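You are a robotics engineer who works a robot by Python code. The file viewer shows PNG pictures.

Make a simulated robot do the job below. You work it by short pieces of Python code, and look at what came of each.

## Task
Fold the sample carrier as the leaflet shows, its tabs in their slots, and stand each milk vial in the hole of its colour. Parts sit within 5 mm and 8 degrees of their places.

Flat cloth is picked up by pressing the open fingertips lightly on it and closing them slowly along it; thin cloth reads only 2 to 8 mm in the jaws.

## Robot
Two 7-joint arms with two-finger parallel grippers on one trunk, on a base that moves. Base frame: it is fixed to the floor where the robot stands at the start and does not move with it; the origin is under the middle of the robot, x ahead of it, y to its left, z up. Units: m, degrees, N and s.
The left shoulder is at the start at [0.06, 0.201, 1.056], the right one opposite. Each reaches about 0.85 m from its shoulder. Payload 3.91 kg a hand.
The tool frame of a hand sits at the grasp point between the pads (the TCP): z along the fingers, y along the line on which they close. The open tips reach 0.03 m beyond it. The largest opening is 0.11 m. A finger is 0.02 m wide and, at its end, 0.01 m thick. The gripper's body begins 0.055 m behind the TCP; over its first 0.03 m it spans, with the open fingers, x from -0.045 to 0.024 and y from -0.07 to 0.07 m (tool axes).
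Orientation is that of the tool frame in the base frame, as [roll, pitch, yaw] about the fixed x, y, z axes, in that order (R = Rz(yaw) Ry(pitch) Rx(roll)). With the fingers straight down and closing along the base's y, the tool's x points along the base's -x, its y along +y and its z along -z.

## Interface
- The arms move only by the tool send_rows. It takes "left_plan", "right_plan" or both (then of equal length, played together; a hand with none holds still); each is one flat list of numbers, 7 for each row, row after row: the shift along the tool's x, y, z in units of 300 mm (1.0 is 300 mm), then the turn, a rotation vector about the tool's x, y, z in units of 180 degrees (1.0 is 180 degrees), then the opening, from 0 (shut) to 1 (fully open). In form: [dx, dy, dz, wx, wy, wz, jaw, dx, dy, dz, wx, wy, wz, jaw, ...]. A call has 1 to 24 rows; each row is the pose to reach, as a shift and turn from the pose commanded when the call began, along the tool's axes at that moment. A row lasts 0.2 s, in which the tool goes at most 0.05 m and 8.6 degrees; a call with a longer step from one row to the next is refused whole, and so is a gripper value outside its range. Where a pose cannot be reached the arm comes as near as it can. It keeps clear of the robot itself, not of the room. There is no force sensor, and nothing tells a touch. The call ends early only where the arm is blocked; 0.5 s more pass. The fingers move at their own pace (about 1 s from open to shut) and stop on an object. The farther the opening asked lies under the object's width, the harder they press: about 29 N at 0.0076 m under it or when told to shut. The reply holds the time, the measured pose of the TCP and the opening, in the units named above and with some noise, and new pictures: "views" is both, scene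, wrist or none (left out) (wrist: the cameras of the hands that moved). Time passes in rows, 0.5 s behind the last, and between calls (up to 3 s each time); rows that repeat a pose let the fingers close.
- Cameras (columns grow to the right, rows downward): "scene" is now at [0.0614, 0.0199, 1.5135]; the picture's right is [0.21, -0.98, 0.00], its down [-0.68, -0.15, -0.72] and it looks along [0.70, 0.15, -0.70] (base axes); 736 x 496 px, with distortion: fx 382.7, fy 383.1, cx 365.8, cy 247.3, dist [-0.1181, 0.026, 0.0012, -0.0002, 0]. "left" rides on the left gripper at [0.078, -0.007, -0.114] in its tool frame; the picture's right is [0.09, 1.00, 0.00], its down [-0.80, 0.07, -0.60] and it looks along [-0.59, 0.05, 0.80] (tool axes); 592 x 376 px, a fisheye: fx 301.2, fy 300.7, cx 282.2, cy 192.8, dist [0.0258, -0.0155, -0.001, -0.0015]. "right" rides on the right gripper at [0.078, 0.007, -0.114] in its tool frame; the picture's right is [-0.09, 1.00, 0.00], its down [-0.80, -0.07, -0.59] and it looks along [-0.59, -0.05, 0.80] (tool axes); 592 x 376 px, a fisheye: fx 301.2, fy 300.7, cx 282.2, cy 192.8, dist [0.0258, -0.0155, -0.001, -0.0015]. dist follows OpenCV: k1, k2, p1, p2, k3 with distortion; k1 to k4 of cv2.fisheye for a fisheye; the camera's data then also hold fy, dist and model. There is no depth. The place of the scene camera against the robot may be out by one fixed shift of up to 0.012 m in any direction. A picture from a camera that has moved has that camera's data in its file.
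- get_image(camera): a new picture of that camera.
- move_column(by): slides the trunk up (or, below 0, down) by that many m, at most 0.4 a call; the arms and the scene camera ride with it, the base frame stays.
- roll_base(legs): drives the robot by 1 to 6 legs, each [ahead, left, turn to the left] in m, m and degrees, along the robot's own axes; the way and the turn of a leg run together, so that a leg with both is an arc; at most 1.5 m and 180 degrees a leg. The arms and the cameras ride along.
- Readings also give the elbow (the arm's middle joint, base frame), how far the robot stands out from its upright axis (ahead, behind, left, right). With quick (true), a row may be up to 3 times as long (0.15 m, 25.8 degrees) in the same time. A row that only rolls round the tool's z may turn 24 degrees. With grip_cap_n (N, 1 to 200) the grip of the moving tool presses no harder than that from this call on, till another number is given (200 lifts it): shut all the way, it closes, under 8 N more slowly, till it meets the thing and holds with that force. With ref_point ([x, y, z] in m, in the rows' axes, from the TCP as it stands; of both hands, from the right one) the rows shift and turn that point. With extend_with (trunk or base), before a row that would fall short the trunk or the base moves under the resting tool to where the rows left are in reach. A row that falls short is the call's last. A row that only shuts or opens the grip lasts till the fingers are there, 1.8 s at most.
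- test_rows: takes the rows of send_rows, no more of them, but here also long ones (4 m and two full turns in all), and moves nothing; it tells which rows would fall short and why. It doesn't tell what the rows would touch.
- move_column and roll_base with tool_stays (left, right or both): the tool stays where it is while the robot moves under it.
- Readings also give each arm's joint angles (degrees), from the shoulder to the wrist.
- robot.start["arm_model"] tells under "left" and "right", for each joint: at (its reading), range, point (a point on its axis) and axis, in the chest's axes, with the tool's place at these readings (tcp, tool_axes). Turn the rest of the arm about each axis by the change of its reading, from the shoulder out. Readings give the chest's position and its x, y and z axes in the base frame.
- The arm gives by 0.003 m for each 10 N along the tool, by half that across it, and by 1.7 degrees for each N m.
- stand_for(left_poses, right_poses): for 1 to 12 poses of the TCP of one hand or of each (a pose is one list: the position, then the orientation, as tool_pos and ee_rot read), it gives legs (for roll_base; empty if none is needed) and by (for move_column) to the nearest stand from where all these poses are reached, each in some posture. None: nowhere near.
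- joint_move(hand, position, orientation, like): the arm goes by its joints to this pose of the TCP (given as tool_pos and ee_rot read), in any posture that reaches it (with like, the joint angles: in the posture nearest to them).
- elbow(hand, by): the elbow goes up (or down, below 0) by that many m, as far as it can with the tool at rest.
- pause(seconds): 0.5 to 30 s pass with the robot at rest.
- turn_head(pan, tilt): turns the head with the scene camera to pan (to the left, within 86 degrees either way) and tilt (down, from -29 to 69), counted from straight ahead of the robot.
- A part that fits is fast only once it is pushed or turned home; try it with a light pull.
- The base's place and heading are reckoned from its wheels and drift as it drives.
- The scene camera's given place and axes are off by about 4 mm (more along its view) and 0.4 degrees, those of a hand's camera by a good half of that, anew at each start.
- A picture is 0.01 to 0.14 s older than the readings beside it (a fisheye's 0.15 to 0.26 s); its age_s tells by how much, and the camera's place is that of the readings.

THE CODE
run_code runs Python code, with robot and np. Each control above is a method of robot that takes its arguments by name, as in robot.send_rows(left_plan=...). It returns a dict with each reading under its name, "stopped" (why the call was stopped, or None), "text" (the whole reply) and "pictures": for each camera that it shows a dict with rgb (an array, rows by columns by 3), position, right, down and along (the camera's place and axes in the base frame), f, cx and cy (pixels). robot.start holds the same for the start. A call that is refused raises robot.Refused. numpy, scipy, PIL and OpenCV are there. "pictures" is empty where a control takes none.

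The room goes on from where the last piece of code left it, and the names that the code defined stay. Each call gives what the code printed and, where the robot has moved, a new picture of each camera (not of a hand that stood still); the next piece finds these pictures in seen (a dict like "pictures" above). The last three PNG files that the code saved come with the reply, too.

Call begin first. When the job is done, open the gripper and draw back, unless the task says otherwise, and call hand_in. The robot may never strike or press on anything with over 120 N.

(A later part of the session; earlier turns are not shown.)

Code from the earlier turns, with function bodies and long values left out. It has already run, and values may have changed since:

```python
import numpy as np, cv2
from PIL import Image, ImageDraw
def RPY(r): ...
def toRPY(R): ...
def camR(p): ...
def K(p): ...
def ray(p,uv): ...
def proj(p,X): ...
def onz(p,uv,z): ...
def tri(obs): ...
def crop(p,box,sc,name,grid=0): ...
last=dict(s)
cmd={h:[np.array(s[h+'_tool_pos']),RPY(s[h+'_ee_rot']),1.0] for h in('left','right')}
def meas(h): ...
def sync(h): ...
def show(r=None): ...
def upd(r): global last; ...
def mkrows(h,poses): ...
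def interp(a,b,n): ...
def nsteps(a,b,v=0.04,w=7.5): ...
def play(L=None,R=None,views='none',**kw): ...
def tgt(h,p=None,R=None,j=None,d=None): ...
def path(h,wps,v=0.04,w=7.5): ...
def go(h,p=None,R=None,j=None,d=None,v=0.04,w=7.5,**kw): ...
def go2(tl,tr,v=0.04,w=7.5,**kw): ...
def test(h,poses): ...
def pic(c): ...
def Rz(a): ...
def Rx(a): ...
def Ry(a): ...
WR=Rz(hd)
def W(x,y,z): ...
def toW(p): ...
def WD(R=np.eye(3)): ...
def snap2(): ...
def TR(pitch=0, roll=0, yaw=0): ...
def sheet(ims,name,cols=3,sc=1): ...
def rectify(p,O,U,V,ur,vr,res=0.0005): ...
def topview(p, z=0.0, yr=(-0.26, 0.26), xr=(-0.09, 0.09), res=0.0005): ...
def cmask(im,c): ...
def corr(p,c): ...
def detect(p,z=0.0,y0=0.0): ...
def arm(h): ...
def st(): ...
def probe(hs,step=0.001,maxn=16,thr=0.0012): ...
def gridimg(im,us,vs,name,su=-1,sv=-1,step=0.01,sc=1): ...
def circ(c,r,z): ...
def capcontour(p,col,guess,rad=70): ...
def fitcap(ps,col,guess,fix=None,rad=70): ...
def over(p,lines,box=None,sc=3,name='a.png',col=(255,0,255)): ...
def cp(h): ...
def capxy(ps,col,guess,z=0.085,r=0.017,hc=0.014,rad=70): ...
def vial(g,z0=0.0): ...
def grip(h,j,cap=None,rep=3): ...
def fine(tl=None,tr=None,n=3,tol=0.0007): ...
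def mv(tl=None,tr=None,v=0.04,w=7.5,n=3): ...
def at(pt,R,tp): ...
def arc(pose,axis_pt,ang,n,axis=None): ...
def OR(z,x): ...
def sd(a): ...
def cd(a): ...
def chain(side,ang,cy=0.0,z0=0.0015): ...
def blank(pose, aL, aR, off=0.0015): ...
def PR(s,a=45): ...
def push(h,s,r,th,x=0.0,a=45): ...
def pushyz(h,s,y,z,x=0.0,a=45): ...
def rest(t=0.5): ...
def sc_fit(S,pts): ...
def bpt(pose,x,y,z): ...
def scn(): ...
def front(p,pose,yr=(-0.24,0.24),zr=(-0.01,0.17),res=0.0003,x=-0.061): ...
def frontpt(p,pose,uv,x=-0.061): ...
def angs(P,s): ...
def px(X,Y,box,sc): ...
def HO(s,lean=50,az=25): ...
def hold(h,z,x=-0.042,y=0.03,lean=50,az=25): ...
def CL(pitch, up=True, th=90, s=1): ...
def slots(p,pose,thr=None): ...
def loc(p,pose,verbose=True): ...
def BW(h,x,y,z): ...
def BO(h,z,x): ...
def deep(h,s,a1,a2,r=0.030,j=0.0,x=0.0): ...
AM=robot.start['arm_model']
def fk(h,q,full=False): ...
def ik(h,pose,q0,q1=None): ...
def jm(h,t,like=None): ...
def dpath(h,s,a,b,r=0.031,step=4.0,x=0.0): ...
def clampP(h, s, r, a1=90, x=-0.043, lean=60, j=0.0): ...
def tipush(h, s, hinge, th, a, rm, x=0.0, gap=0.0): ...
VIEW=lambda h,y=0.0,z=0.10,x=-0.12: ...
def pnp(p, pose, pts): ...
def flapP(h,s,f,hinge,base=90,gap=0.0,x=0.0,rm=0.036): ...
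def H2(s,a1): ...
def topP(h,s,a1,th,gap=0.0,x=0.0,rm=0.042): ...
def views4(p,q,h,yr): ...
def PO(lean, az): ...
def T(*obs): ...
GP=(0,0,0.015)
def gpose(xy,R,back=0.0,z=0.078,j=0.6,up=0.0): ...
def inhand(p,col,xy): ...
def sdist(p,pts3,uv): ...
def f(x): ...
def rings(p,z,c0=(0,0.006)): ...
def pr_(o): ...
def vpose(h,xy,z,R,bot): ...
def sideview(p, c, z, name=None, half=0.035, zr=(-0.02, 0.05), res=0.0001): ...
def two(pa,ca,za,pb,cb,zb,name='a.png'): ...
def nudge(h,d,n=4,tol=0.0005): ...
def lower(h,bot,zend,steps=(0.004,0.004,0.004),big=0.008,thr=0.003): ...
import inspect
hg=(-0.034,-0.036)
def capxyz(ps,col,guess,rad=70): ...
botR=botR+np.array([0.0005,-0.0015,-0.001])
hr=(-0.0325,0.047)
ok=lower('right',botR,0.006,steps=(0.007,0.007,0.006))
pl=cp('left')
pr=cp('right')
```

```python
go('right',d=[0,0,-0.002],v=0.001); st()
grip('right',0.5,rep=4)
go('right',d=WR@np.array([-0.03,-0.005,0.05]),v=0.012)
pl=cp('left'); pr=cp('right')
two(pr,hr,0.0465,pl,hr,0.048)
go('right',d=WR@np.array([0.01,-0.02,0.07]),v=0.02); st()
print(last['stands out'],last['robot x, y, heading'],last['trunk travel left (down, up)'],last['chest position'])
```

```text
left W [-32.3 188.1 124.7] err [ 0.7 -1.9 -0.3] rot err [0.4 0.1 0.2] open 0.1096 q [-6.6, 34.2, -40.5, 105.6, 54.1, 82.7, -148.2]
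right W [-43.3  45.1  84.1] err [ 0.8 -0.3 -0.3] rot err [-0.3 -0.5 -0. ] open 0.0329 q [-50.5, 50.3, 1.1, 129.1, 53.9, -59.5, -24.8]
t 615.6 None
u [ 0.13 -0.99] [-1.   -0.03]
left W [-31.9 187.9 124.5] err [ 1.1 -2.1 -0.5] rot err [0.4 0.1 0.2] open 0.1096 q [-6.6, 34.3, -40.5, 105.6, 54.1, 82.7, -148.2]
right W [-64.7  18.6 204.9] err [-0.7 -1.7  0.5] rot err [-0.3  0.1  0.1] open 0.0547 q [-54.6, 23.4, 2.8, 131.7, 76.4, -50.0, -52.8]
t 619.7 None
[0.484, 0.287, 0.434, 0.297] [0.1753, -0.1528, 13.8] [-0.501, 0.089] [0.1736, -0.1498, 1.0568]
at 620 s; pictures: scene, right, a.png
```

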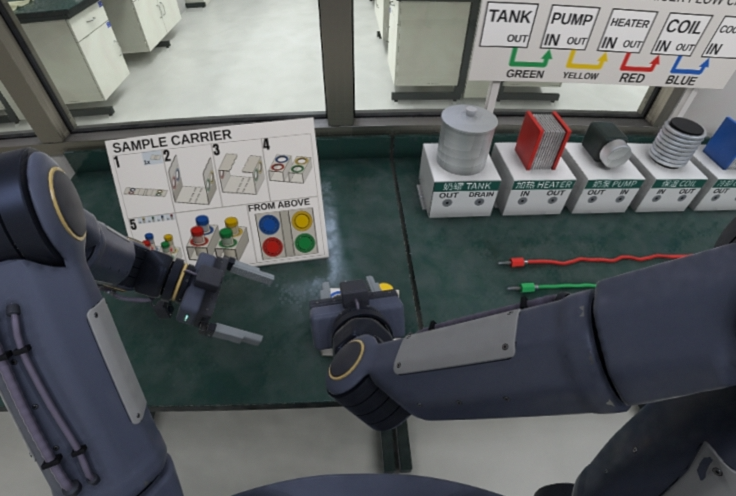

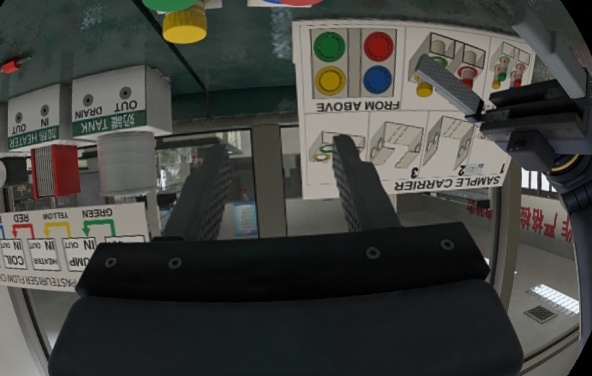

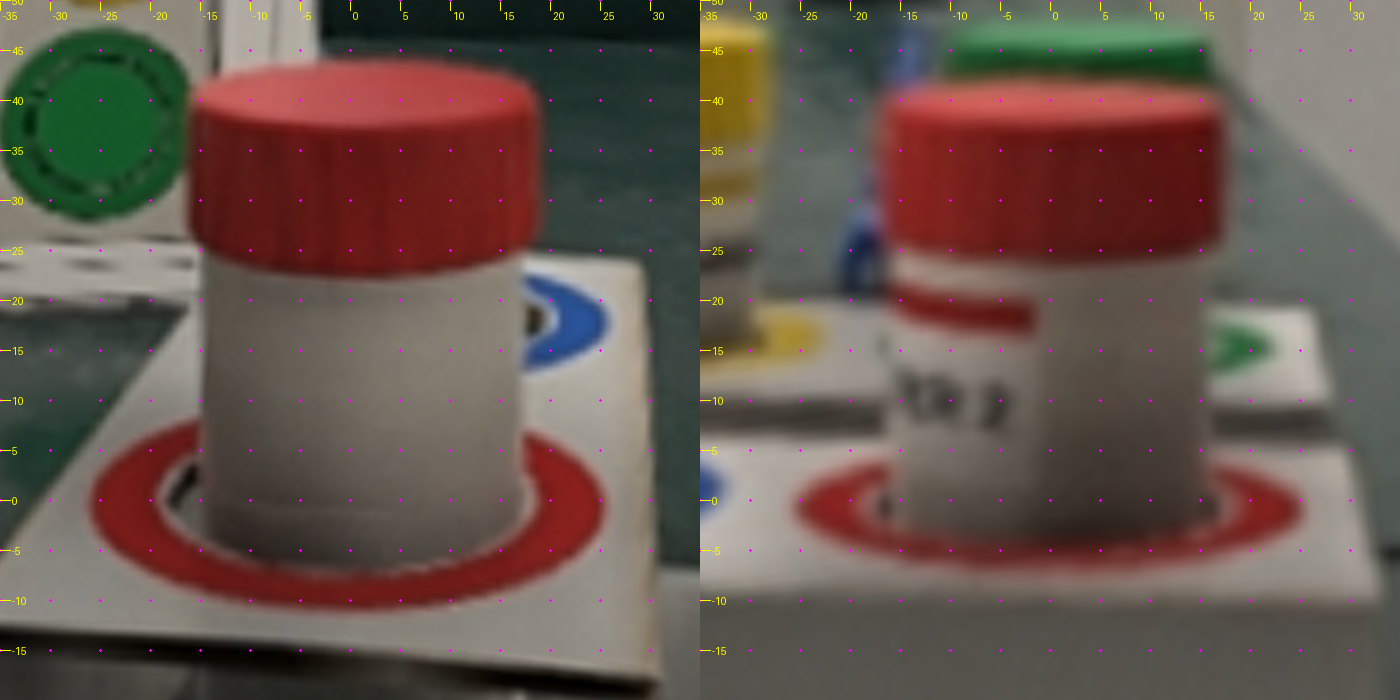

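```python
wp=[(W(-0.06,0.26,0.17),PO(50,-90),1.0),(W(-0.24,0.45,0.13),TR(yaw=-95),1.0)]
print(test('left',wp))
sync('left'); play(L=path('left',wp,v=0.035)); st()
pl=cp('left')
zf=-0.8505
lines=[circ((-0.443,-0.013),r,zf+h) for r,h in[(0.287,0.0),(0.287,0.2)]]
over(pl,lines,None,2.4,'a.png'); print(last['stands out'])
```

```text
every row is in reach
left W [-239.6  451.1  128. ] err [ 0.4  1.1 -2. ] rot err [-0.3 -0.2 -0.2] open 0.1096 q [-12.2, -13.3, -57.2, 120.3, -30.5, 55.9, -126.0]
right W [-63.8  19.  205.1] err [ 0.3 -1.3  0.7] rot err [-0.3 -0.1  0.1] open 0.0547 q [-54.5, 23.5, 2.7, 131.5, 76.4, -50.0, -52.8]
t 622.4 None
[0.418, 0.287, 0.564, 0.297]
at 622 s; pictures: scene, left, a.png
```

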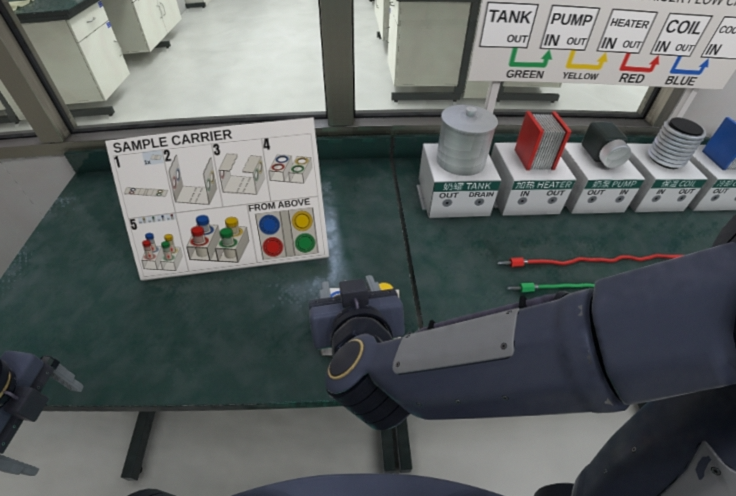

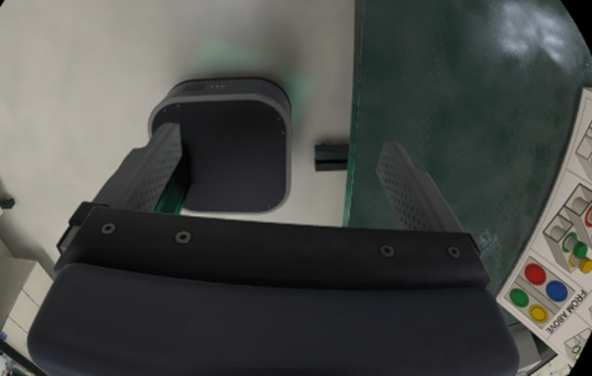

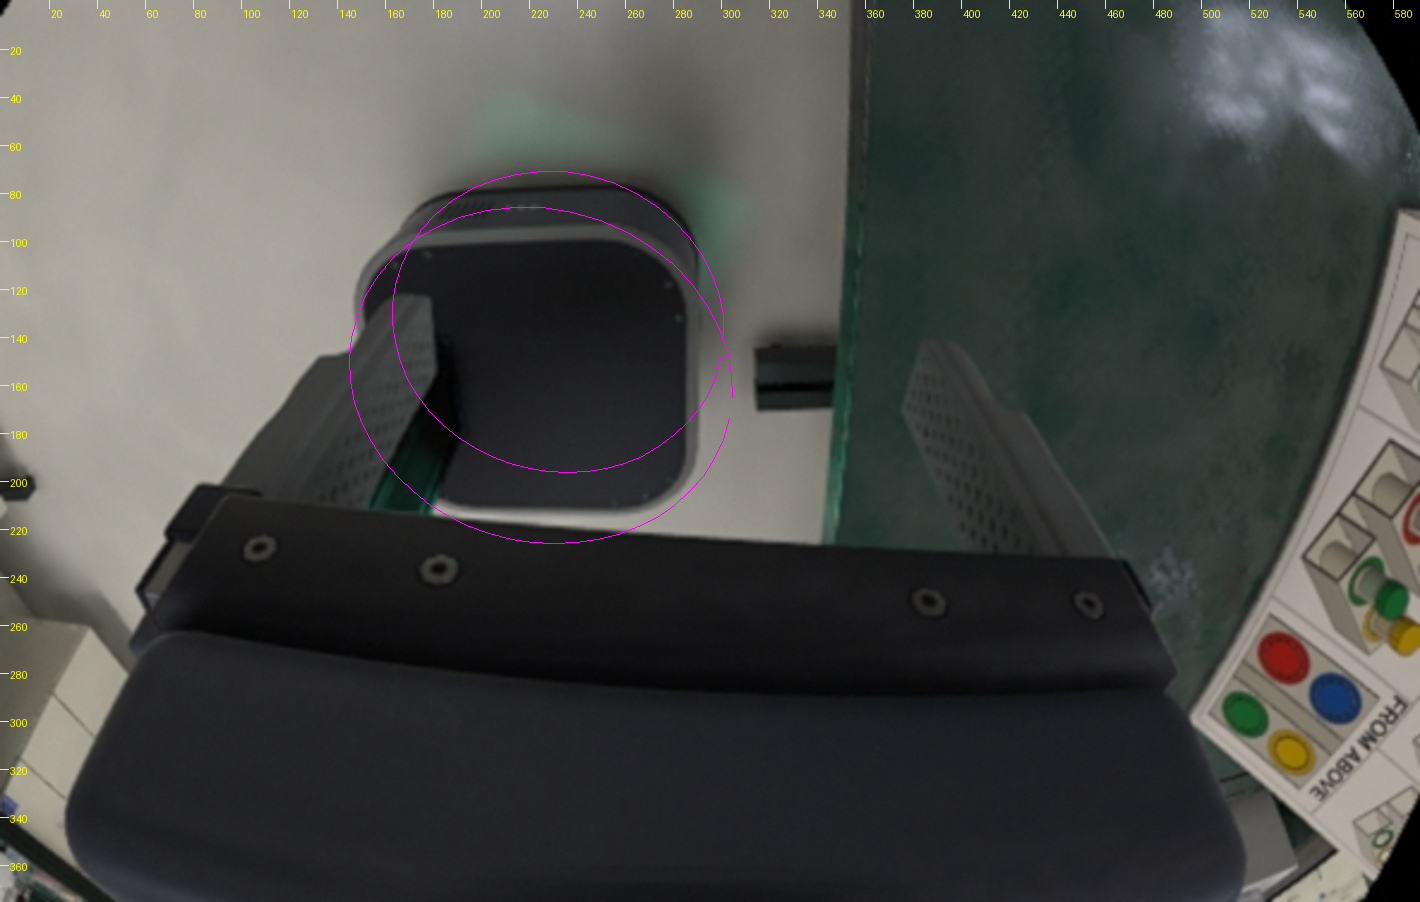

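```python
print(AM['right']['range'])
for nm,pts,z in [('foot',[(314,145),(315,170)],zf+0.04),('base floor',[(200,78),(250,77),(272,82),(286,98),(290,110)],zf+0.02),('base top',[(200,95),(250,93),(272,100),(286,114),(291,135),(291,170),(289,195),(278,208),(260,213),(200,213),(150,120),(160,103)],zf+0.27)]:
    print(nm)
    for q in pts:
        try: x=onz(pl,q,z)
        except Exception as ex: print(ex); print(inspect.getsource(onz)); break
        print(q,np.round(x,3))
```

```text
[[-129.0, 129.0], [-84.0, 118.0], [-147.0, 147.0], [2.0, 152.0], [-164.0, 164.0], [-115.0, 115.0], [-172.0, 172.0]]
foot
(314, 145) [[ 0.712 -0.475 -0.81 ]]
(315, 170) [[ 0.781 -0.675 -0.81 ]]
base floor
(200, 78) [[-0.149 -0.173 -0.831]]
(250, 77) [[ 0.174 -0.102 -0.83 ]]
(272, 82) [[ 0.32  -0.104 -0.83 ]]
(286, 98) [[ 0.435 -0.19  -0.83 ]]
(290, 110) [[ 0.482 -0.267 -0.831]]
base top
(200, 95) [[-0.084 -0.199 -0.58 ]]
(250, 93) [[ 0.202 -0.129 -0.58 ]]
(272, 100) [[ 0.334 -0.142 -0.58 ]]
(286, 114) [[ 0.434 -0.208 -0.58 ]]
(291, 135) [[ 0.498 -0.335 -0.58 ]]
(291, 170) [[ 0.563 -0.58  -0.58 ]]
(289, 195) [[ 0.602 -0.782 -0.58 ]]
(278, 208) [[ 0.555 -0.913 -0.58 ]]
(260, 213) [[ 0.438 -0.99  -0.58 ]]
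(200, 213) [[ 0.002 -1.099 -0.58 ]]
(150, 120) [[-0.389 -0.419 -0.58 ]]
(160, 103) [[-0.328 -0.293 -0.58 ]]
at 622 s; pictures: none, as the robot has not moved
```

```python
ax=np.array([-0.443,-0.013])
for nm,pts,z in [('foot',[(314,145),(315,170)],0.04),('base floor',[(200,78),(250,77),(272,82),(286,98),(290,110)],0.02),('base top',[(200,95),(250,93),(272,100),(286,114),(291,135),(291,170),(289,195),(278,208),(260,213),(200,213),(150,120),(160,103)],0.22)]:
    print(nm)
    for q in pts:
        x=toW(onz(pl,q,z)[0]); print(q,np.round(x[:2],3),'rel',np.round(x[:2]-ax,3),round(np.linalg.norm(x[:2]-ax),3))
# virtual stand
def withstand(axy,hd,fn,dz=0):
    sv=(last['chest axes'],last['chest position'])
    C=np.array(sv[0]).T; c=np.array(sv[1]); a0=W(ax[0],ax[1],0); a1=W(axy[0],axy[1],0); Q=Rz(hd)
    last['chest axes']=(Q@C).T.tolist(); last['chest position']=list(a1+Q@(c-a0)+np.array([0,0,dz]))
    try: return fn()
    finally: last['chest axes'],last['chest position']=sv
bl=np.array([0.413,0.200])
q0=[-16,70,-10,45,100,-30,-100]
for axy,hd in [((-0.443,-0.013),45),((-0.443,0.05),45),((-0.44,0.10),45),((-0.43,0.1),55),((-0.40,0.15),45),((-0.34,0.24),0),((-0.34,0.24),20)]:
  for lean,az in [(70,70),(65,60)]:
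    R=PO(lean,az)
    def fn():
        q,e=ik('right',gpose(bl,R,z=0.0755),q0); pts=fk('right',q,True)[2]
        return np.round(q),round(e,1),np.round(toW(pts[1]),3),np.round(toW(pts[3]),3),np.round(toW(pts[5]),3)
    print(axy,hd,lean,az,*withstand(axy,hd,fn))
```

```text
foot
(314, 145) [-0.107 -0.017] rel [ 0.336 -0.004] 0.336
(315, 170) [-0.096 -0.134] rel [ 0.347 -0.121] 0.367
base floor
(200, 78) [-0.533  0.257] rel [-0.09  0.27] 0.284
(250, 77) [-0.348  0.252] rel [0.095 0.265] 0.281
(272, 82) [-0.269  0.232] rel [0.174 0.245] 0.3
(286, 98) [-0.219  0.17 ] rel [0.224 0.183] 0.289
(290, 110) [-0.203  0.122] rel [0.24  0.135] 0.275
base top
(200, 95) [-0.484  0.253] rel [-0.041  0.266] 0.269
(250, 93) [-0.33   0.253] rel [0.113 0.266] 0.289
(272, 100) [-0.265  0.23 ] rel [0.178 0.243] 0.301
(286, 114) [-0.223  0.184] rel [0.22  0.197] 0.295
(291, 135) [-0.206  0.111] rel [0.237 0.124] 0.268
(291, 170) [-0.204 -0.021] rel [ 0.239 -0.008] 0.239
(289, 195) [-0.209 -0.128] rel [ 0.234 -0.115] 0.261
(278, 208) [-0.249 -0.189] rel [ 0.194 -0.176] 0.261
(260, 213) [-0.318 -0.213] rel [ 0.125 -0.2  ] 0.236
(200, 213) [-0.553 -0.214] rel [-0.11  -0.201] 0.229
(150, 120) [-0.666  0.18 ] rel [-0.223  0.193] 0.295
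(160, 103) [-0.62   0.236] rel [-0.177  0.249] 0.305
(-0.443, -0.013) 45 70 70 [  29.   67.  -16.   36.   80.   54. -106.] 0.0 [-0.262 -0.112  0.206] [ 0.063 -0.051  0.278] [0.342 0.006 0.151]
(-0.443, -0.013) 45 65 60 [  25.   61.  -16.   48.   81.   40. -106.] 0.0 [-0.262 -0.112  0.206] [ 0.049 -0.044  0.319] [0.313 0.027 0.168]
(-0.443, 0.05) 45 70 70 [  34.   63.  -15.   41.   80.   59. -110.] 0.0 [-0.262 -0.049  0.206] [ 0.064 -0.023  0.29 ] [0.342 0.006 0.151]
(-0.443, 0.05) 45 65 60 [  30.   57.  -15.   53.   82.   45. -110.] 0.0 [-0.262 -0.049  0.206] [ 0.05  -0.015  0.331] [0.313 0.027 0.168]
(-0.44, 0.1) 45 70 70 [  39.   61.  -15.   44.   80.   63. -112.] 0.0 [-0.259  0.001  0.206] [0.067 0.002 0.297] [0.342 0.006 0.151]
(-0.44, 0.1) 45 65 60 [  35.   54.  -16.   56.   82.   49. -113.] 0.0 [-0.259  0.001  0.206] [0.052 0.01  0.338] [0.313 0.027 0.168]
(-0.43, 0.1) 55 70 70 [  51.   54.  -15.   54.   83.   66. -119.] 0.0 [-0.234  0.034  0.206] [0.083 0.023 0.323] [0.342 0.006 0.151]
(-0.43, 0.1) 55 65 60 [  46.   47.  -17.   65.   87.   53. -120.] 0.0 [-0.234  0.034  0.206] [0.067 0.035 0.36 ] [0.313 0.027 0.168]
(-0.4, 0.15) 45 70 70 [  43.   53.  -13.   59.   80.   65. -122.] 0.0 [-0.219  0.051  0.206] [0.092 0.019 0.336] [0.342 0.006 0.151]
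(-0.4, 0.15) 45 65 60 [  39.   47.  -15.   70.   84.   52. -123.] 0.0 [-0.219  0.051  0.206] [0.076 0.029 0.371] [0.313 0.027 0.168]
(-0.34, 0.24) 0 70 70 [   1.   80.  -16.   30.   72.   67. -105.] 0.0 [-0.282  0.042  0.206] [0.051 0.016 0.261] [0.342 0.006 0.151]
(-0.34, 0.24) 0 65 60 [  -2.   71.  -13.   47.   70.   51. -107.] 0.0 [-0.282  0.042  0.206] [0.038 0.016 0.314] [0.313 0.027 0.168]
(-0.34, 0.24) 20 70 70 [  23.   59.  -10.   59.   72.   63. -121.] 0.0 [-0.218  0.074  0.206] [0.089 0.01  0.333] [0.342 0.006 0.151]
(-0.34, 0.24) 20 65 60 [  20.   53.   -9.   70.   75.   49. -122.] 0.0 [-0.218  0.074  0.206] [0.073 0.014 0.367] [0.313 0.027 0.168]
at 622 s; pictures: none, as the robot has not moved
```

```python
r=upd(robot.turn_head(pan=80,tilt=40)); a=r['pictures']['scene']['rgb']
r=upd(robot.turn_head(pan=-80,tilt=40)); b=r['pictures']['scene']['rgb']
Image.fromarray(np.hstack([a,b])).save('a.png')
r=upd(robot.turn_head(pan=0,tilt=48))
```

```text
at 629 s; pictures: scene, a.png
```

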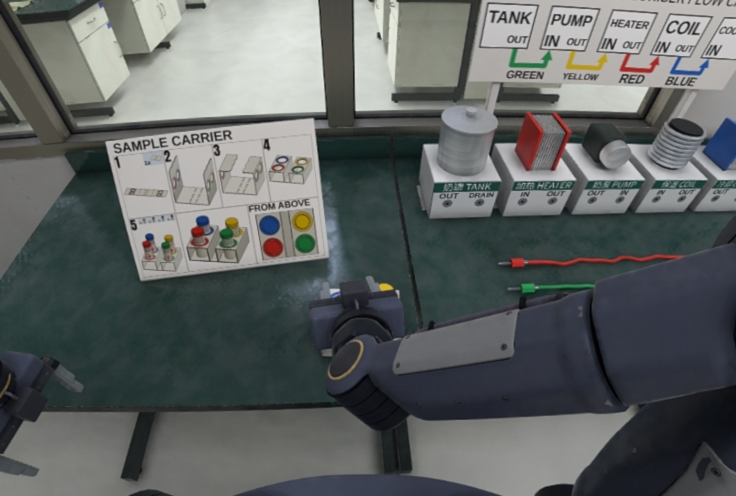

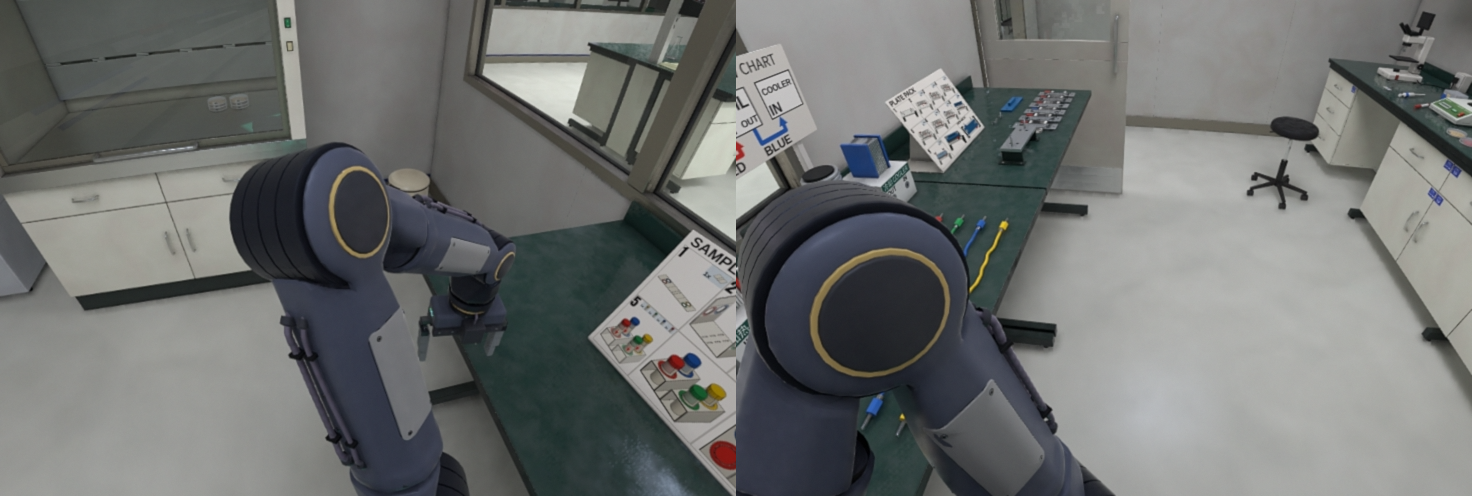

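```python
wp=[(W(-0.04,-0.05,0.26),PO(60,15),0.55),(W(0.02,-0.27,0.27),PO(65,15),0.55)]
print(test('right',wp))
sync('right'); play(R=path('right',wp,v=0.035)); st()
r=upd(robot.roll_base(legs=[[-0.007,0.063,0],[0,0,45]])); print(r['text']); sync('left'); sync('right')
x,y,hd=last['robot x, y, heading']; print(toW(np.array([x,y,0.85])),hd)
r=upd(robot.turn_head(pan=-45,tilt=48)); st()
```

```text
every row is in reach
left W [-239.6  450.1  130.4] err [0.4 0.1 0.4] rot err [-0.4 -0.2 -0.2] open 0.1096 q [-12.2, -13.3, -57.2, 120.3, -30.4, 55.9, -126.1]
right W [  18.  -272.2  271.9] err [-2.  -2.2  1.9] rot err [-0.1 -0.1  0. ] open 0.0605 q [-53.4, -15.1, -56.6, 127.3, 28.6, 0.3, -65.1]
t 632.1 None
clock: 635.1
left_tool_pos: [-0.1297, 0.3284, 0.9793]
left_ee_rot: [179.9, 0.3, 142.7]
left_opening: 0.1096
left_joint angles: [-12.3, -13.3, -57.2, 120.3, -30.4, 55.9, -126.1]
left_elbow: [-0.1351, 0.0695, 1.3606]
right_tool_pos: [0.617, 0.1614, 1.1225]
right_ee_rot: [-179.8, 65.1, -107.0]
right_opening: 0.0605
right_joint angles: [-53.4, -15.1, -56.5, 127.3, 28.6, 0.3, -65.1]
right_elbow: [0.4771, -0.2844, 1.339]
trunk travel left (down, up): [-0.501, 0.089]
robot x, y, heading: [0.1486, -0.0913, 57.9]
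stands out: [0.503, 0.287, 0.564, 0.452]
chest position: [0.1517, -0.0914, 1.0562]
chest axes: [[0.5309, 0.8474, -0.0005], [-0.8474, 0.5309, -0.0001], [0.0001, 0.0005, 1.0]]
head pan, tilt: [0.0, 48.0]
[-0.4543  0.0527 -0.0005] 57.9
left W [-623.9  526.9  128.8] err [0.5 0.2 0. ] rot err [ 0.   0.  -0.1] open 0.1096 q [-12.2, -13.3, -57.2, 120.3, -30.4, 55.9, -126.1]
right W [ 60.9 185.8 272. ] err [ 0.1 -0.5  0. ] rot err [-0.   0.  -0.1] open 0.0605 q [-53.4, -15.1, -56.6, 127.3, 28.6, 0.3, -65.1]
t 636.7 None
at 637 s; pictures: scene, right, left
```

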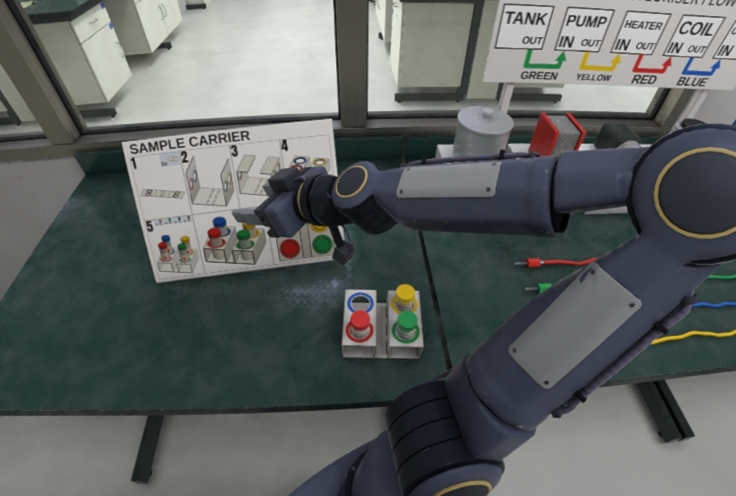

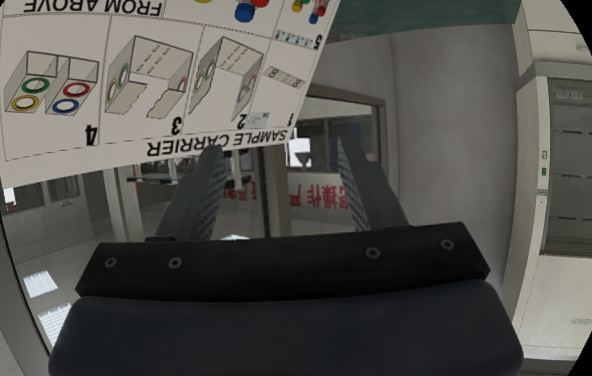

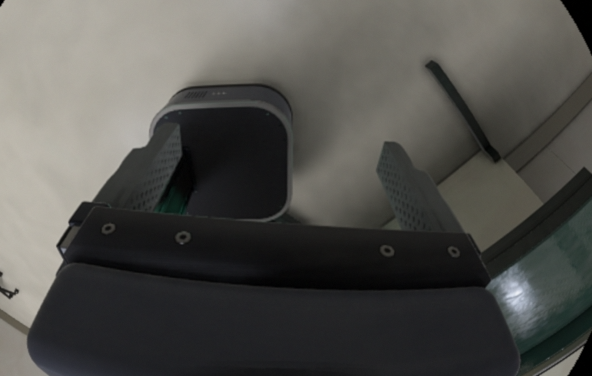

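```python
ps=scn()
LF=np.array([(0.179,0.082,0),(0.331,0.100,0.259),(0.257,0.518,0.261),(0.113,0.497,0)])
lines=[np.array([W(*a) for a in np.r_[LF,LF[:1]]])]+vial((0.024,-0.037),0.002)[:1]+vial(hg,0.002)[:1]+vial(hr,0.002)[:1]+[circ((0.0255,0.046),0.025,0.048)]
over(ps,lines,(100,100,560,400),3,'a.png')
print(rings(ps,0.048))
from scipy.spatial import cKDTree
def gridq(a,b,c,d,n=60):
    s=np.linspace(0,1,n)[:,None,None]; t=np.linspace(0,1,n)[None,:,None]
    a,b,c,d=map(np.array,(a,b,c,d))
    return ((a*(1-s)+b*s)*(1-t)+(d*(1-s)+c*s)*t).reshape(-1,3)
def boxp(lo,hi,n=14):
    g=np.stack(np.meshgrid(*[np.linspace(l,h,n) for l,h in zip(lo,hi)]),-1).reshape(-1,3); return g
OB={'leaf':gridq(*LF),'plate':gridq((0.179,0.082,0.004),(0.358,0.112,0.004),(0.29,0.53,0.004),(0.113,0.497,0.004)),
 'strut':gridq((0.346,0.206,0),(0.31,0.2,0.25),(0.275,0.42,0.25),(0.31,0.42,0)),
 'tank':np.r_[boxp((0.31,-0.33,0),(0.47,-0.155,0.112)),np.concatenate([np.c_[0.383+0.06*np.cos(np.linspace(0,6.28,40)),-0.232+0.06*np.sin(np.linspace(0,6.28,40)),np.full(40,z)] for z in np.linspace(0.11,0.25,12)])],
 'wall':gridq((0.54,-0.4,0),(0.54,-0.4,0.5),(0.54,0.4,0.5),(0.54,0.4,0)),'carrier':boxp((-0.06,-0.07,0),(0.055,0.08,0.087))}
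KD={k:cKDTree(v) for k,v in OB.items()}
def handsph(j,bot=None):
    S=[]
    for s in(-1,1):
        for z in(0.025,0.0): S.append((0,s*(j*0.055+0.006),z,0.012))
        for z in(-0.02,-0.04): S.append((0,s*(j*0.055+0.012),z,0.016))
    for x in(-0.03,0.01):
        for y in np.linspace(-0.055,0.055,5): S.append((x,y,-0.07,0.02))
    for z in np.linspace(-0.1,-0.205,5): S.append((0,0,z,0.048))
    S.append((0.078,0.007,-0.114,0.03))
    if bot is not None:
        for t in np.linspace(0.15,1,4): S.append(tuple(np.array(bot)*(1-t)+np.array(GP)*t)+(0.018,))
    return np.array(S)
def clear(pose,q=None,bot=None):
    S=handsph(pose[2] if bot is None else 0.3,bot); P=np.array([toW(pose[0]+pose[1]@s[:3]) for s in S]); r=S[:,3]
    if q is not None:
        pts=[toW(x) for x in fk('right',q,True)[2]]
        A=np.r_[np.linspace(pts[1],pts[3],8),np.linspace(pts[3],pts[5],10)]; P=np.r_[P,A]; r=np.r_[r,np.full(len(A),0.06)]
    o={k:int(((t.query(P)[0]-r).min())*1000) for k,t in KD.items()}; o['table']=int(((P[:,2]-r).min())*1000); return o
def chk(wp,bot=None,ev=3):
    q=np.array(last['right_joint angles']); seq=path('right',wp,v=0.03)
    for i,s in enumerate(seq):
        q,e=ik('right',s,q)
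        if i%ev==0 or i==len(seq)-1: print(np.round(toW(s[0]),3),np.round(q).astype(int),round(e,1),clear(s,q,bot))
Rb=PO(68,66)
wpB=[(W(0.14,0.0,0.29),PO(62,25),0.55),(W(0.33,-0.03,0.25),PO(62,15),0.55),(W(0.41,-0.01,0.17),PO(66,35),0.55),gpose(bl,Rb,0.11,z=0.0755,j=0.55,up=0.01),gpose(bl,Rb,0.0,z=0.0755,j=0.55)]
chk(wpB); print(test('right',wpB))
```

```text
{'blue': (np.float64(0.026013423012508436), np.float64(0.040281255715042756), np.float64(0.02459101766425173), 427), 'red': (np.float64(-0.032152596785251564), np.float64(0.04249128046810294), np.float64(0.024782514557976018), 424), 'yellow': (np.float64(0.02276262340972806), np.float64(-0.044007375790100126), np.float64(0.024711709537678577), 293), 'green': (np.float64(-0.03574251772521415), np.float64(-0.04160520502270242), np.float64(0.02374084724382794), 280)}
[0.072 0.16  0.275] [-38 -15 -45 128  29   1 -64] 0.0 {'leaf': 165, 'plate': 252, 'strut': 188, 'tank': 353, 'wall': 413, 'carrier': 135, 'table': 145}
[0.106 0.08  0.282] [ -3 -18 -23 127  28   3 -58] 0.0 {'leaf': 155, 'plate': 257, 'strut': 200, 'tank': 295, 'wall': 381, 'carrier': 146, 'table': 145}
[ 0.14 -0.    0.29] [ 19 -18 -13 124  27   4 -52] 0.0 {'leaf': 166, 'plate': 267, 'strut': 218, 'tank': 224, 'wall': 352, 'carrier': 157, 'table': 145}
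[ 0.221 -0.013  0.273] [-23  -7 -57 113  30   0 -55] 0.0 {'leaf': 99, 'plate': 252, 'strut': 177, 'tank': 160, 'wall': 273, 'carrier': 144, 'table': 145}
[ 0.303 -0.026  0.256] [  -9   16  -60   99   97   18 -107] 0.0 {'leaf': 71, 'plate': 243, 'strut': 172, 'tank': 106, 'wall': 193, 'carrier': 161, 'table': 145}
[ 0.37 -0.02  0.21] [  10   33  -53   84  104   37 -108] 0.0 {'leaf': 74, 'plate': 203, 'strut': 172, 'tank': 63, 'wall': 122, 'carrier': 176, 'table': 145}
[0.401 0.011 0.162] [  23   45  -47   70  104   54 -111] 0.0 {'leaf': 61, 'plate': 151, 'strut': 152, 'tank': 51, 'wall': 85, 'carrier': 157, 'table': 106}
[0.375 0.073 0.14 ] [  24   50  -44   65   99   67 -115] 0.0 {'leaf': 21, 'plate': 114, 'strut': 83, 'tank': 55, 'wall': 110, 'carrier': 149, 'table': 81}
[0.387 0.141 0.107] [  24   58  -41   54   99   67 -113] 0.0 {'leaf': 18, 'plate': 82, 'strut': 28, 'tank': 81, 'wall': 99, 'carrier': 129, 'table': 47}
[0.407 0.187 0.081] [  24   66  -40   43  100   62 -108] 0.0 {'leaf': 20, 'plate': 33, 'strut': 16, 'tank': 114, 'wall': 78, 'carrier': 110, 'table': 21}
every row is in reach
at 637 s; pictures: scene, a.png
```

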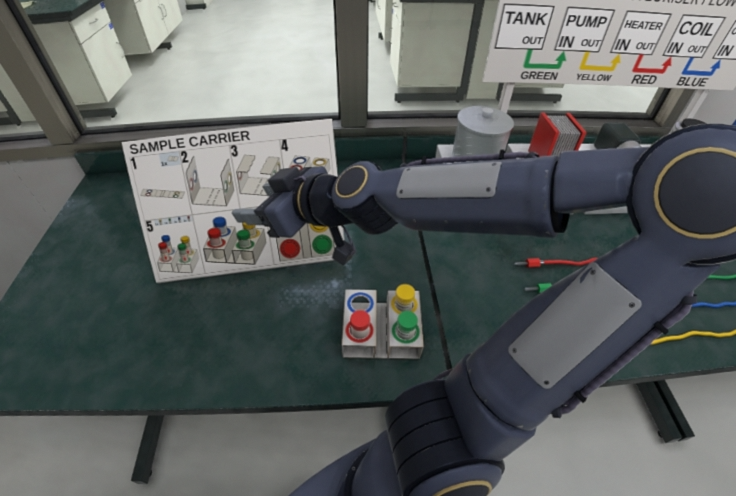

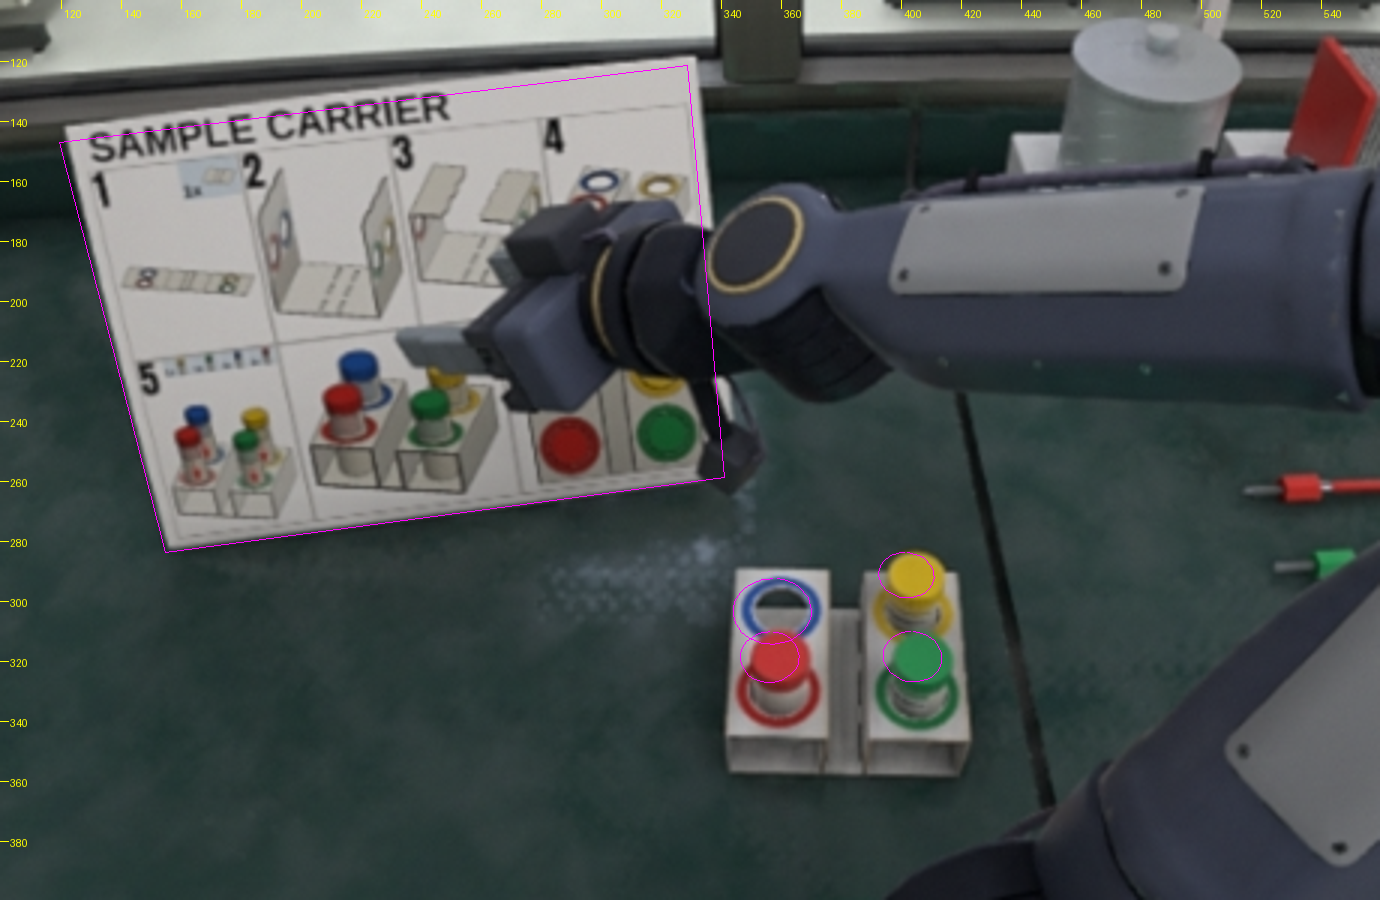

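```python
bl=np.array([0.413,0.194])
for k in ['leaf','plate','strut']: KD[k]=cKDTree(OB[k]+np.array([0.002,-0.006,0.002]))
for lean,az in [(68,75),(68,82),(72,78),(64,80),(68,88)]:
    R=PO(lean,az)
    for back in (0.1,0.05,0):
        s=gpose(bl,R,back,z=0.0755,j=0.55); q,e=ik('right',s,[24,66,-40,43,100,62,-108])
        print(lean,az,back,np.round(q).astype(int),round(e,1),clear(s,q))
```

```text
68 75 0.1 [  33   60  -42   42   95   80 -109] 0.0 {'leaf': 27, 'plate': 91, 'strut': 66, 'tank': 27, 'wall': 95, 'carrier': 117, 'table': 58}
68 75 0.05 [  31   65  -41   36   96   76 -106] 0.0 {'leaf': 32, 'plate': 74, 'strut': 32, 'tank': 65, 'wall': 83, 'carrier': 104, 'table': 40}
68 75 0 [  31   72  -41   27   97   71 -101] 0.0 {'leaf': 30, 'plate': 40, 'strut': 21, 'tank': 98, 'wall': 71, 'carrier': 84, 'table': 21}
68 82 0.1 [ 41  70 -42  18  95  87 -99] 0.0 {'leaf': 46, 'plate': 91, 'strut': 75, 'tank': 12, 'wall': 75, 'carrier': 82, 'table': 58}
68 82 0.05 [ 40  75 -42  10  96  82 -95] 0.0 {'leaf': 42, 'plate': 75, 'strut': 38, 'tank': 58, 'wall': 68, 'carrier': 65, 'table': 40}
68 82 0 [ 39  81 -50   2 103  76 -91] 4.4 {'leaf': 40, 'plate': 48, 'strut': 27, 'tank': 92, 'wall': 62, 'carrier': 39, 'table': 21}
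72 78 0.1 [  37   65  -39   34   97   84 -108] 0.0 {'leaf': 43, 'plate': 85, 'strut': 71, 'tank': 12, 'wall': 87, 'carrier': 100, 'table': 42}
72 78 0.05 [  35   69  -39   28   98   79 -106] 0.0 {'leaf': 39, 'plate': 72, 'strut': 35, 'tank': 48, 'wall': 78, 'carrier': 87, 'table': 26}
72 78 0 [  35   76  -40   17   99   74 -100] 0.0 {'leaf': 38, 'plate': 36, 'strut': 23, 'tank': 87, 'wall': 68, 'carrier': 67, 'table': 11}
64 80 0.1 [  36   65  -44   26   92   85 -100] 0.0 {'leaf': 33, 'plate': 97, 'strut': 70, 'tank': 24, 'wall': 79, 'carrier': 100, 'table': 75}
64 80 0.05 [ 35  70 -44  20  93  80 -97] 0.0 {'leaf': 36, 'plate': 77, 'strut': 36, 'tank': 67, 'wall': 71, 'carrier': 85, 'table': 53}
64 80 0 [ 38  80 -46   2  95  76 -87] 0.3 {'leaf': 36, 'plate': 53, 'strut': 25, 'tank': 102, 'wall': 64, 'carrier': 46, 'table': 31}
68 88 0.1 [ 46  76 -60   2 114  88 -93] 15.1 {'leaf': 61, 'plate': 92, 'strut': 82, 'tank': 11, 'wall': 57, 'carrier': 57, 'table': 58}
68 88 0.05 [ 42  78 -61   2 114  84 -93] 15.3 {'leaf': 52, 'plate': 75, 'strut': 44, 'tank': 57, 'wall': 56, 'carrier': 48, 'table': 40}
68 88 0 [ 39  81 -63   2 116  79 -93] 18.0 {'leaf': 42, 'plate': 55, 'strut': 27, 'tank': 91, 'wall': 54, 'carrier': 38, 'table': 21}
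at 637 s; pictures: none, as the robot has not moved
```

```python
Rb=PO(66,73)
wpB=[(W(0.14,0.0,0.29),PO(62,25),0.55),(W(0.33,-0.03,0.26),PO(62,15),0.55),(W(0.41,-0.01,0.18),PO(64,35),0.55)]
print(test('right',wpB))
sync('right'); play(R=path('right',wpB[:2],v=0.03)); st()
print(clear(cmd['right'],np.array(last['right_joint angles'])))
play(R=path('right',wpB[2:],v=0.02)); st()
print(clear(cmd['right'],np.array(last['right_joint angles'])))
pr=cp('right'); prA=pr
b1,e=capxy([pr],'blue',bl,z=0.083,rad=50); print(b1,e)
L2=LF+np.array([0.002,-0.006,0.002])
over(pr,vial(b1,-0.002)+[np.array([W(*a) for a in np.linspace(L2[0],L2[1],20)]),np.array([W(*a) for a in np.linspace((0.348,0.2,0),(0.312,0.194,0.25),20)])],None,2.4,'a.png')
```

```text
every row is in reach
left W [-622.2  527.5  128.9] err [2.2 0.8 0.1] rot err [ 0.   0.  -0.1] open 0.1096 q [-12.2, -13.3, -57.1, 120.3, -30.4, 55.9, -126.1]
right W [327.6 -29.8 258.2] err [-2.4  0.2 -1.8] rot err [0.2 0.1 0.2] open 0.0605 q [-6.7, 21.4, -61.9, 92.6, 93.7, 21.9, -98.2]
t 640.7 None
{'leaf': 71, 'plate': 244, 'strut': 172, 'tank': 92, 'wall': 167, 'carrier': 179, 'table': 145}
left W [-621.7  527.4  129. ] err [2.6 0.7 0.2] rot err [ 0.   0.1 -0.1] open 0.1096 q [-12.2, -13.3, -57.1, 120.3, -30.4, 55.9, -126.1]
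right W [408.8  -7.2 180.9] err [-1.2  2.8  0.9] rot err [ 0.1 -0.   0.2] open 0.0605 q [20.4, 42.5, -50.0, 69.8, 101.1, 49.3, -104.4]
t 643.3 None
{'leaf': 67, 'plate': 173, 'strut': 169, 'tank': 55, 'wall': 79, 'carrier': 162, 'table': 129}
[0.414 0.184] 1.1225383178721922
at 643 s; pictures: scene, right, a.png
```

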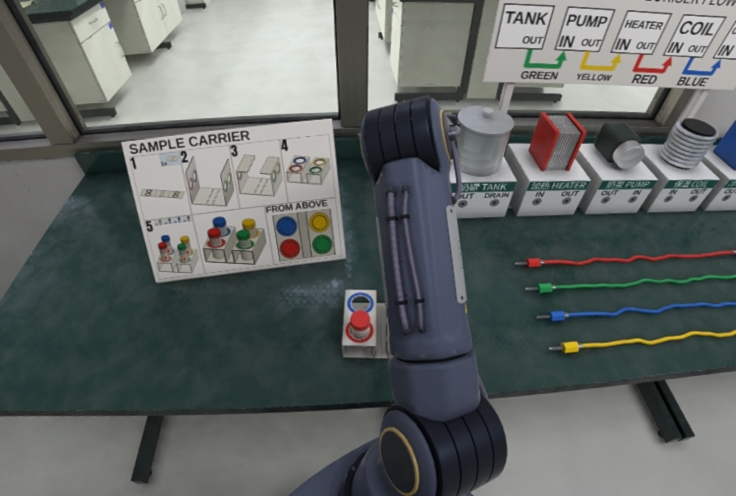

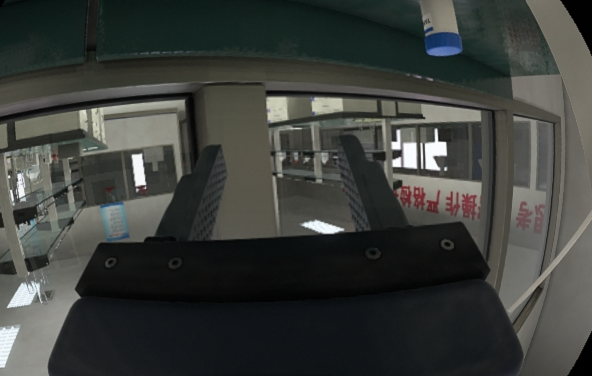

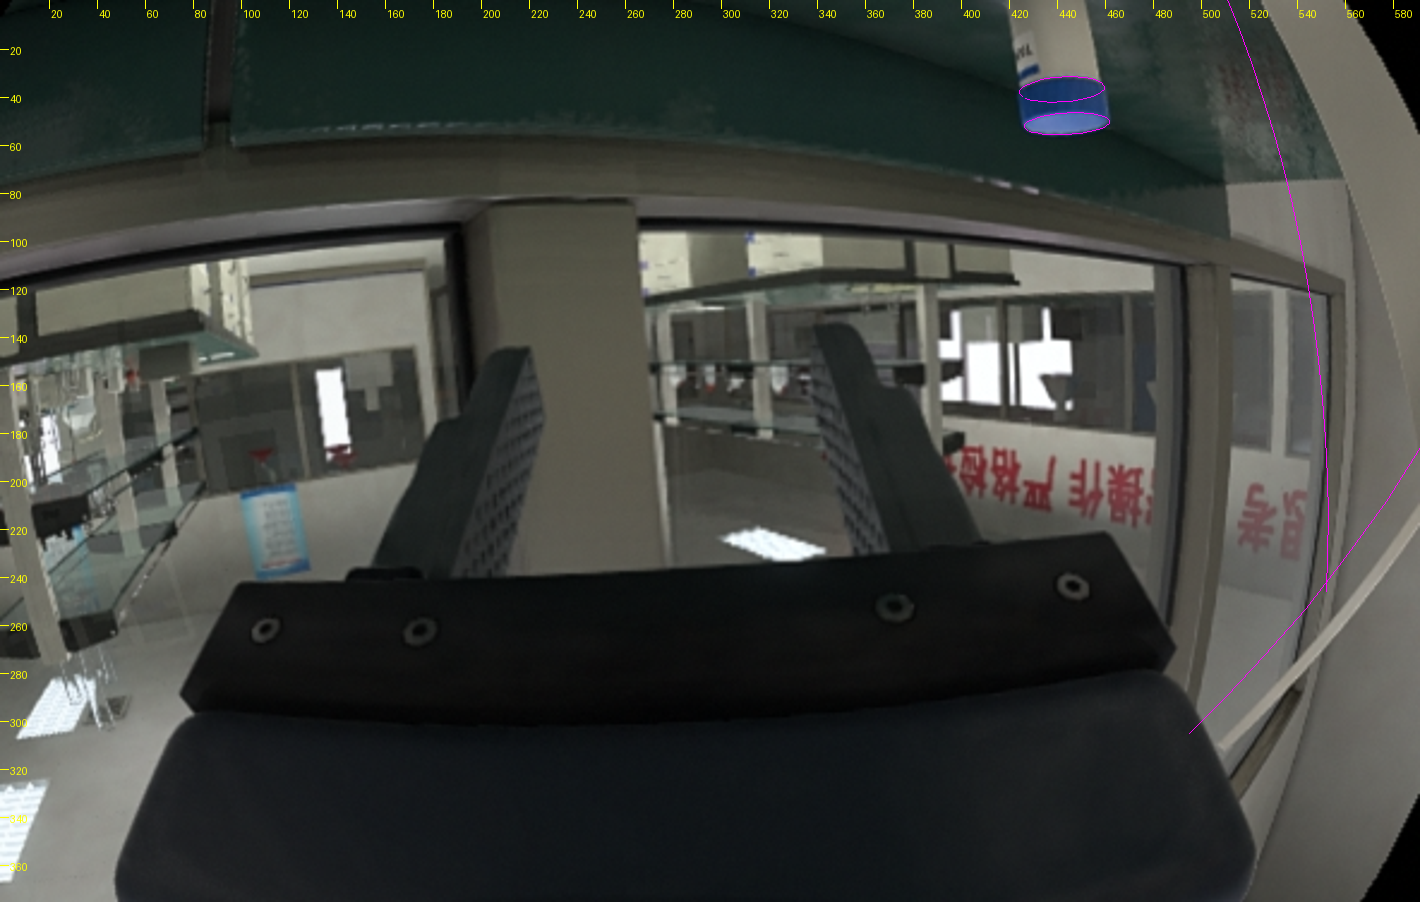

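```python
bl=np.array([0.415,0.187])
for k in ['leaf','plate','strut','tank']: KD[k]=cKDTree(OB[k]+np.array([0.0,-0.011,0.002]))
wp=[(W(0.41,0.05,0.15),PO(66,58),0.55),gpose(bl,Rb,0.08,z=0.0755,j=0.55)]
chk(wp,ev=1); print(test('right',wp))
sync('right'); play(R=path('right',wp,v=0.015,w=5)); st()
pr=cp('right'); prB=pr
x,e=capxyz([prA,prB],'blue',bl,60); print(x,e,capxyz([prB],'blue',bl,60))
over(pr,vial(x[:2],x[2]-0.085),None,2.4,'a.png')
```

```text
[0.41  0.005 0.172] [  23   45  -49   66  100   54 -105] 0.0 {'leaf': 56, 'plate': 158, 'strut': 152, 'tank': 50, 'wall': 77, 'carrier': 157, 'table': 121}
[0.41  0.02  0.165] [  25   47  -47   62   99   59 -105] 0.0 {'leaf': 50, 'plate': 147, 'strut': 137, 'tank': 43, 'wall': 76, 'carrier': 152, 'table': 112}
[0.41  0.035 0.157] [  27   50  -46   57   98   63 -106] 0.0 {'leaf': 44, 'plate': 136, 'strut': 123, 'tank': 37, 'wall': 75, 'carrier': 146, 'table': 103}
[0.41 0.05 0.15] [  29   53  -45   52   97   68 -105] 0.0 {'leaf': 40, 'plate': 126, 'strut': 109, 'tank': 32, 'wall': 75, 'carrier': 137, 'table': 95}
[0.403 0.068 0.138] [  30   55  -44   49   96   71 -106] 0.0 {'leaf': 31, 'plate': 112, 'strut': 90, 'tank': 38, 'wall': 82, 'carrier': 132, 'table': 83}
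[0.396 0.086 0.126] [  30   58  -43   46   95   74 -107] 0.0 {'leaf': 24, 'plate': 99, 'strut': 70, 'tank': 45, 'wall': 89, 'carrier': 125, 'table': 71}
[0.39  0.104 0.114] [  31   61  -43   43   94   77 -107] 0.0 {'leaf': 20, 'plate': 86, 'strut': 51, 'tank': 55, 'wall': 92, 'carrier': 118, 'table': 59}
every row is in reach
left W [-621.7  527.4  129. ] err [2.6 0.7 0.2] rot err [ 0.   0.1 -0.1] open 0.1096 q [-12.1, -13.4, -57.2, 120.3, -30.4, 55.9, -126.1]
right W [392.4 102.7 112.9] err [ 2.7 -1.3 -1.2] rot err [-0.3  0.  -0.2] open 0.0605 q [30.6, 60.2, -42.3, 43.4, 93.6, 76.4, -107.9]
t 645.8 None
[0.4162 0.1879 0.0823] 1.0631615781868426 (array([0.4168, 0.1887, 0.0823]), np.float64(0.7858715106456153))
at 646 s; pictures: scene, right, a.png
```

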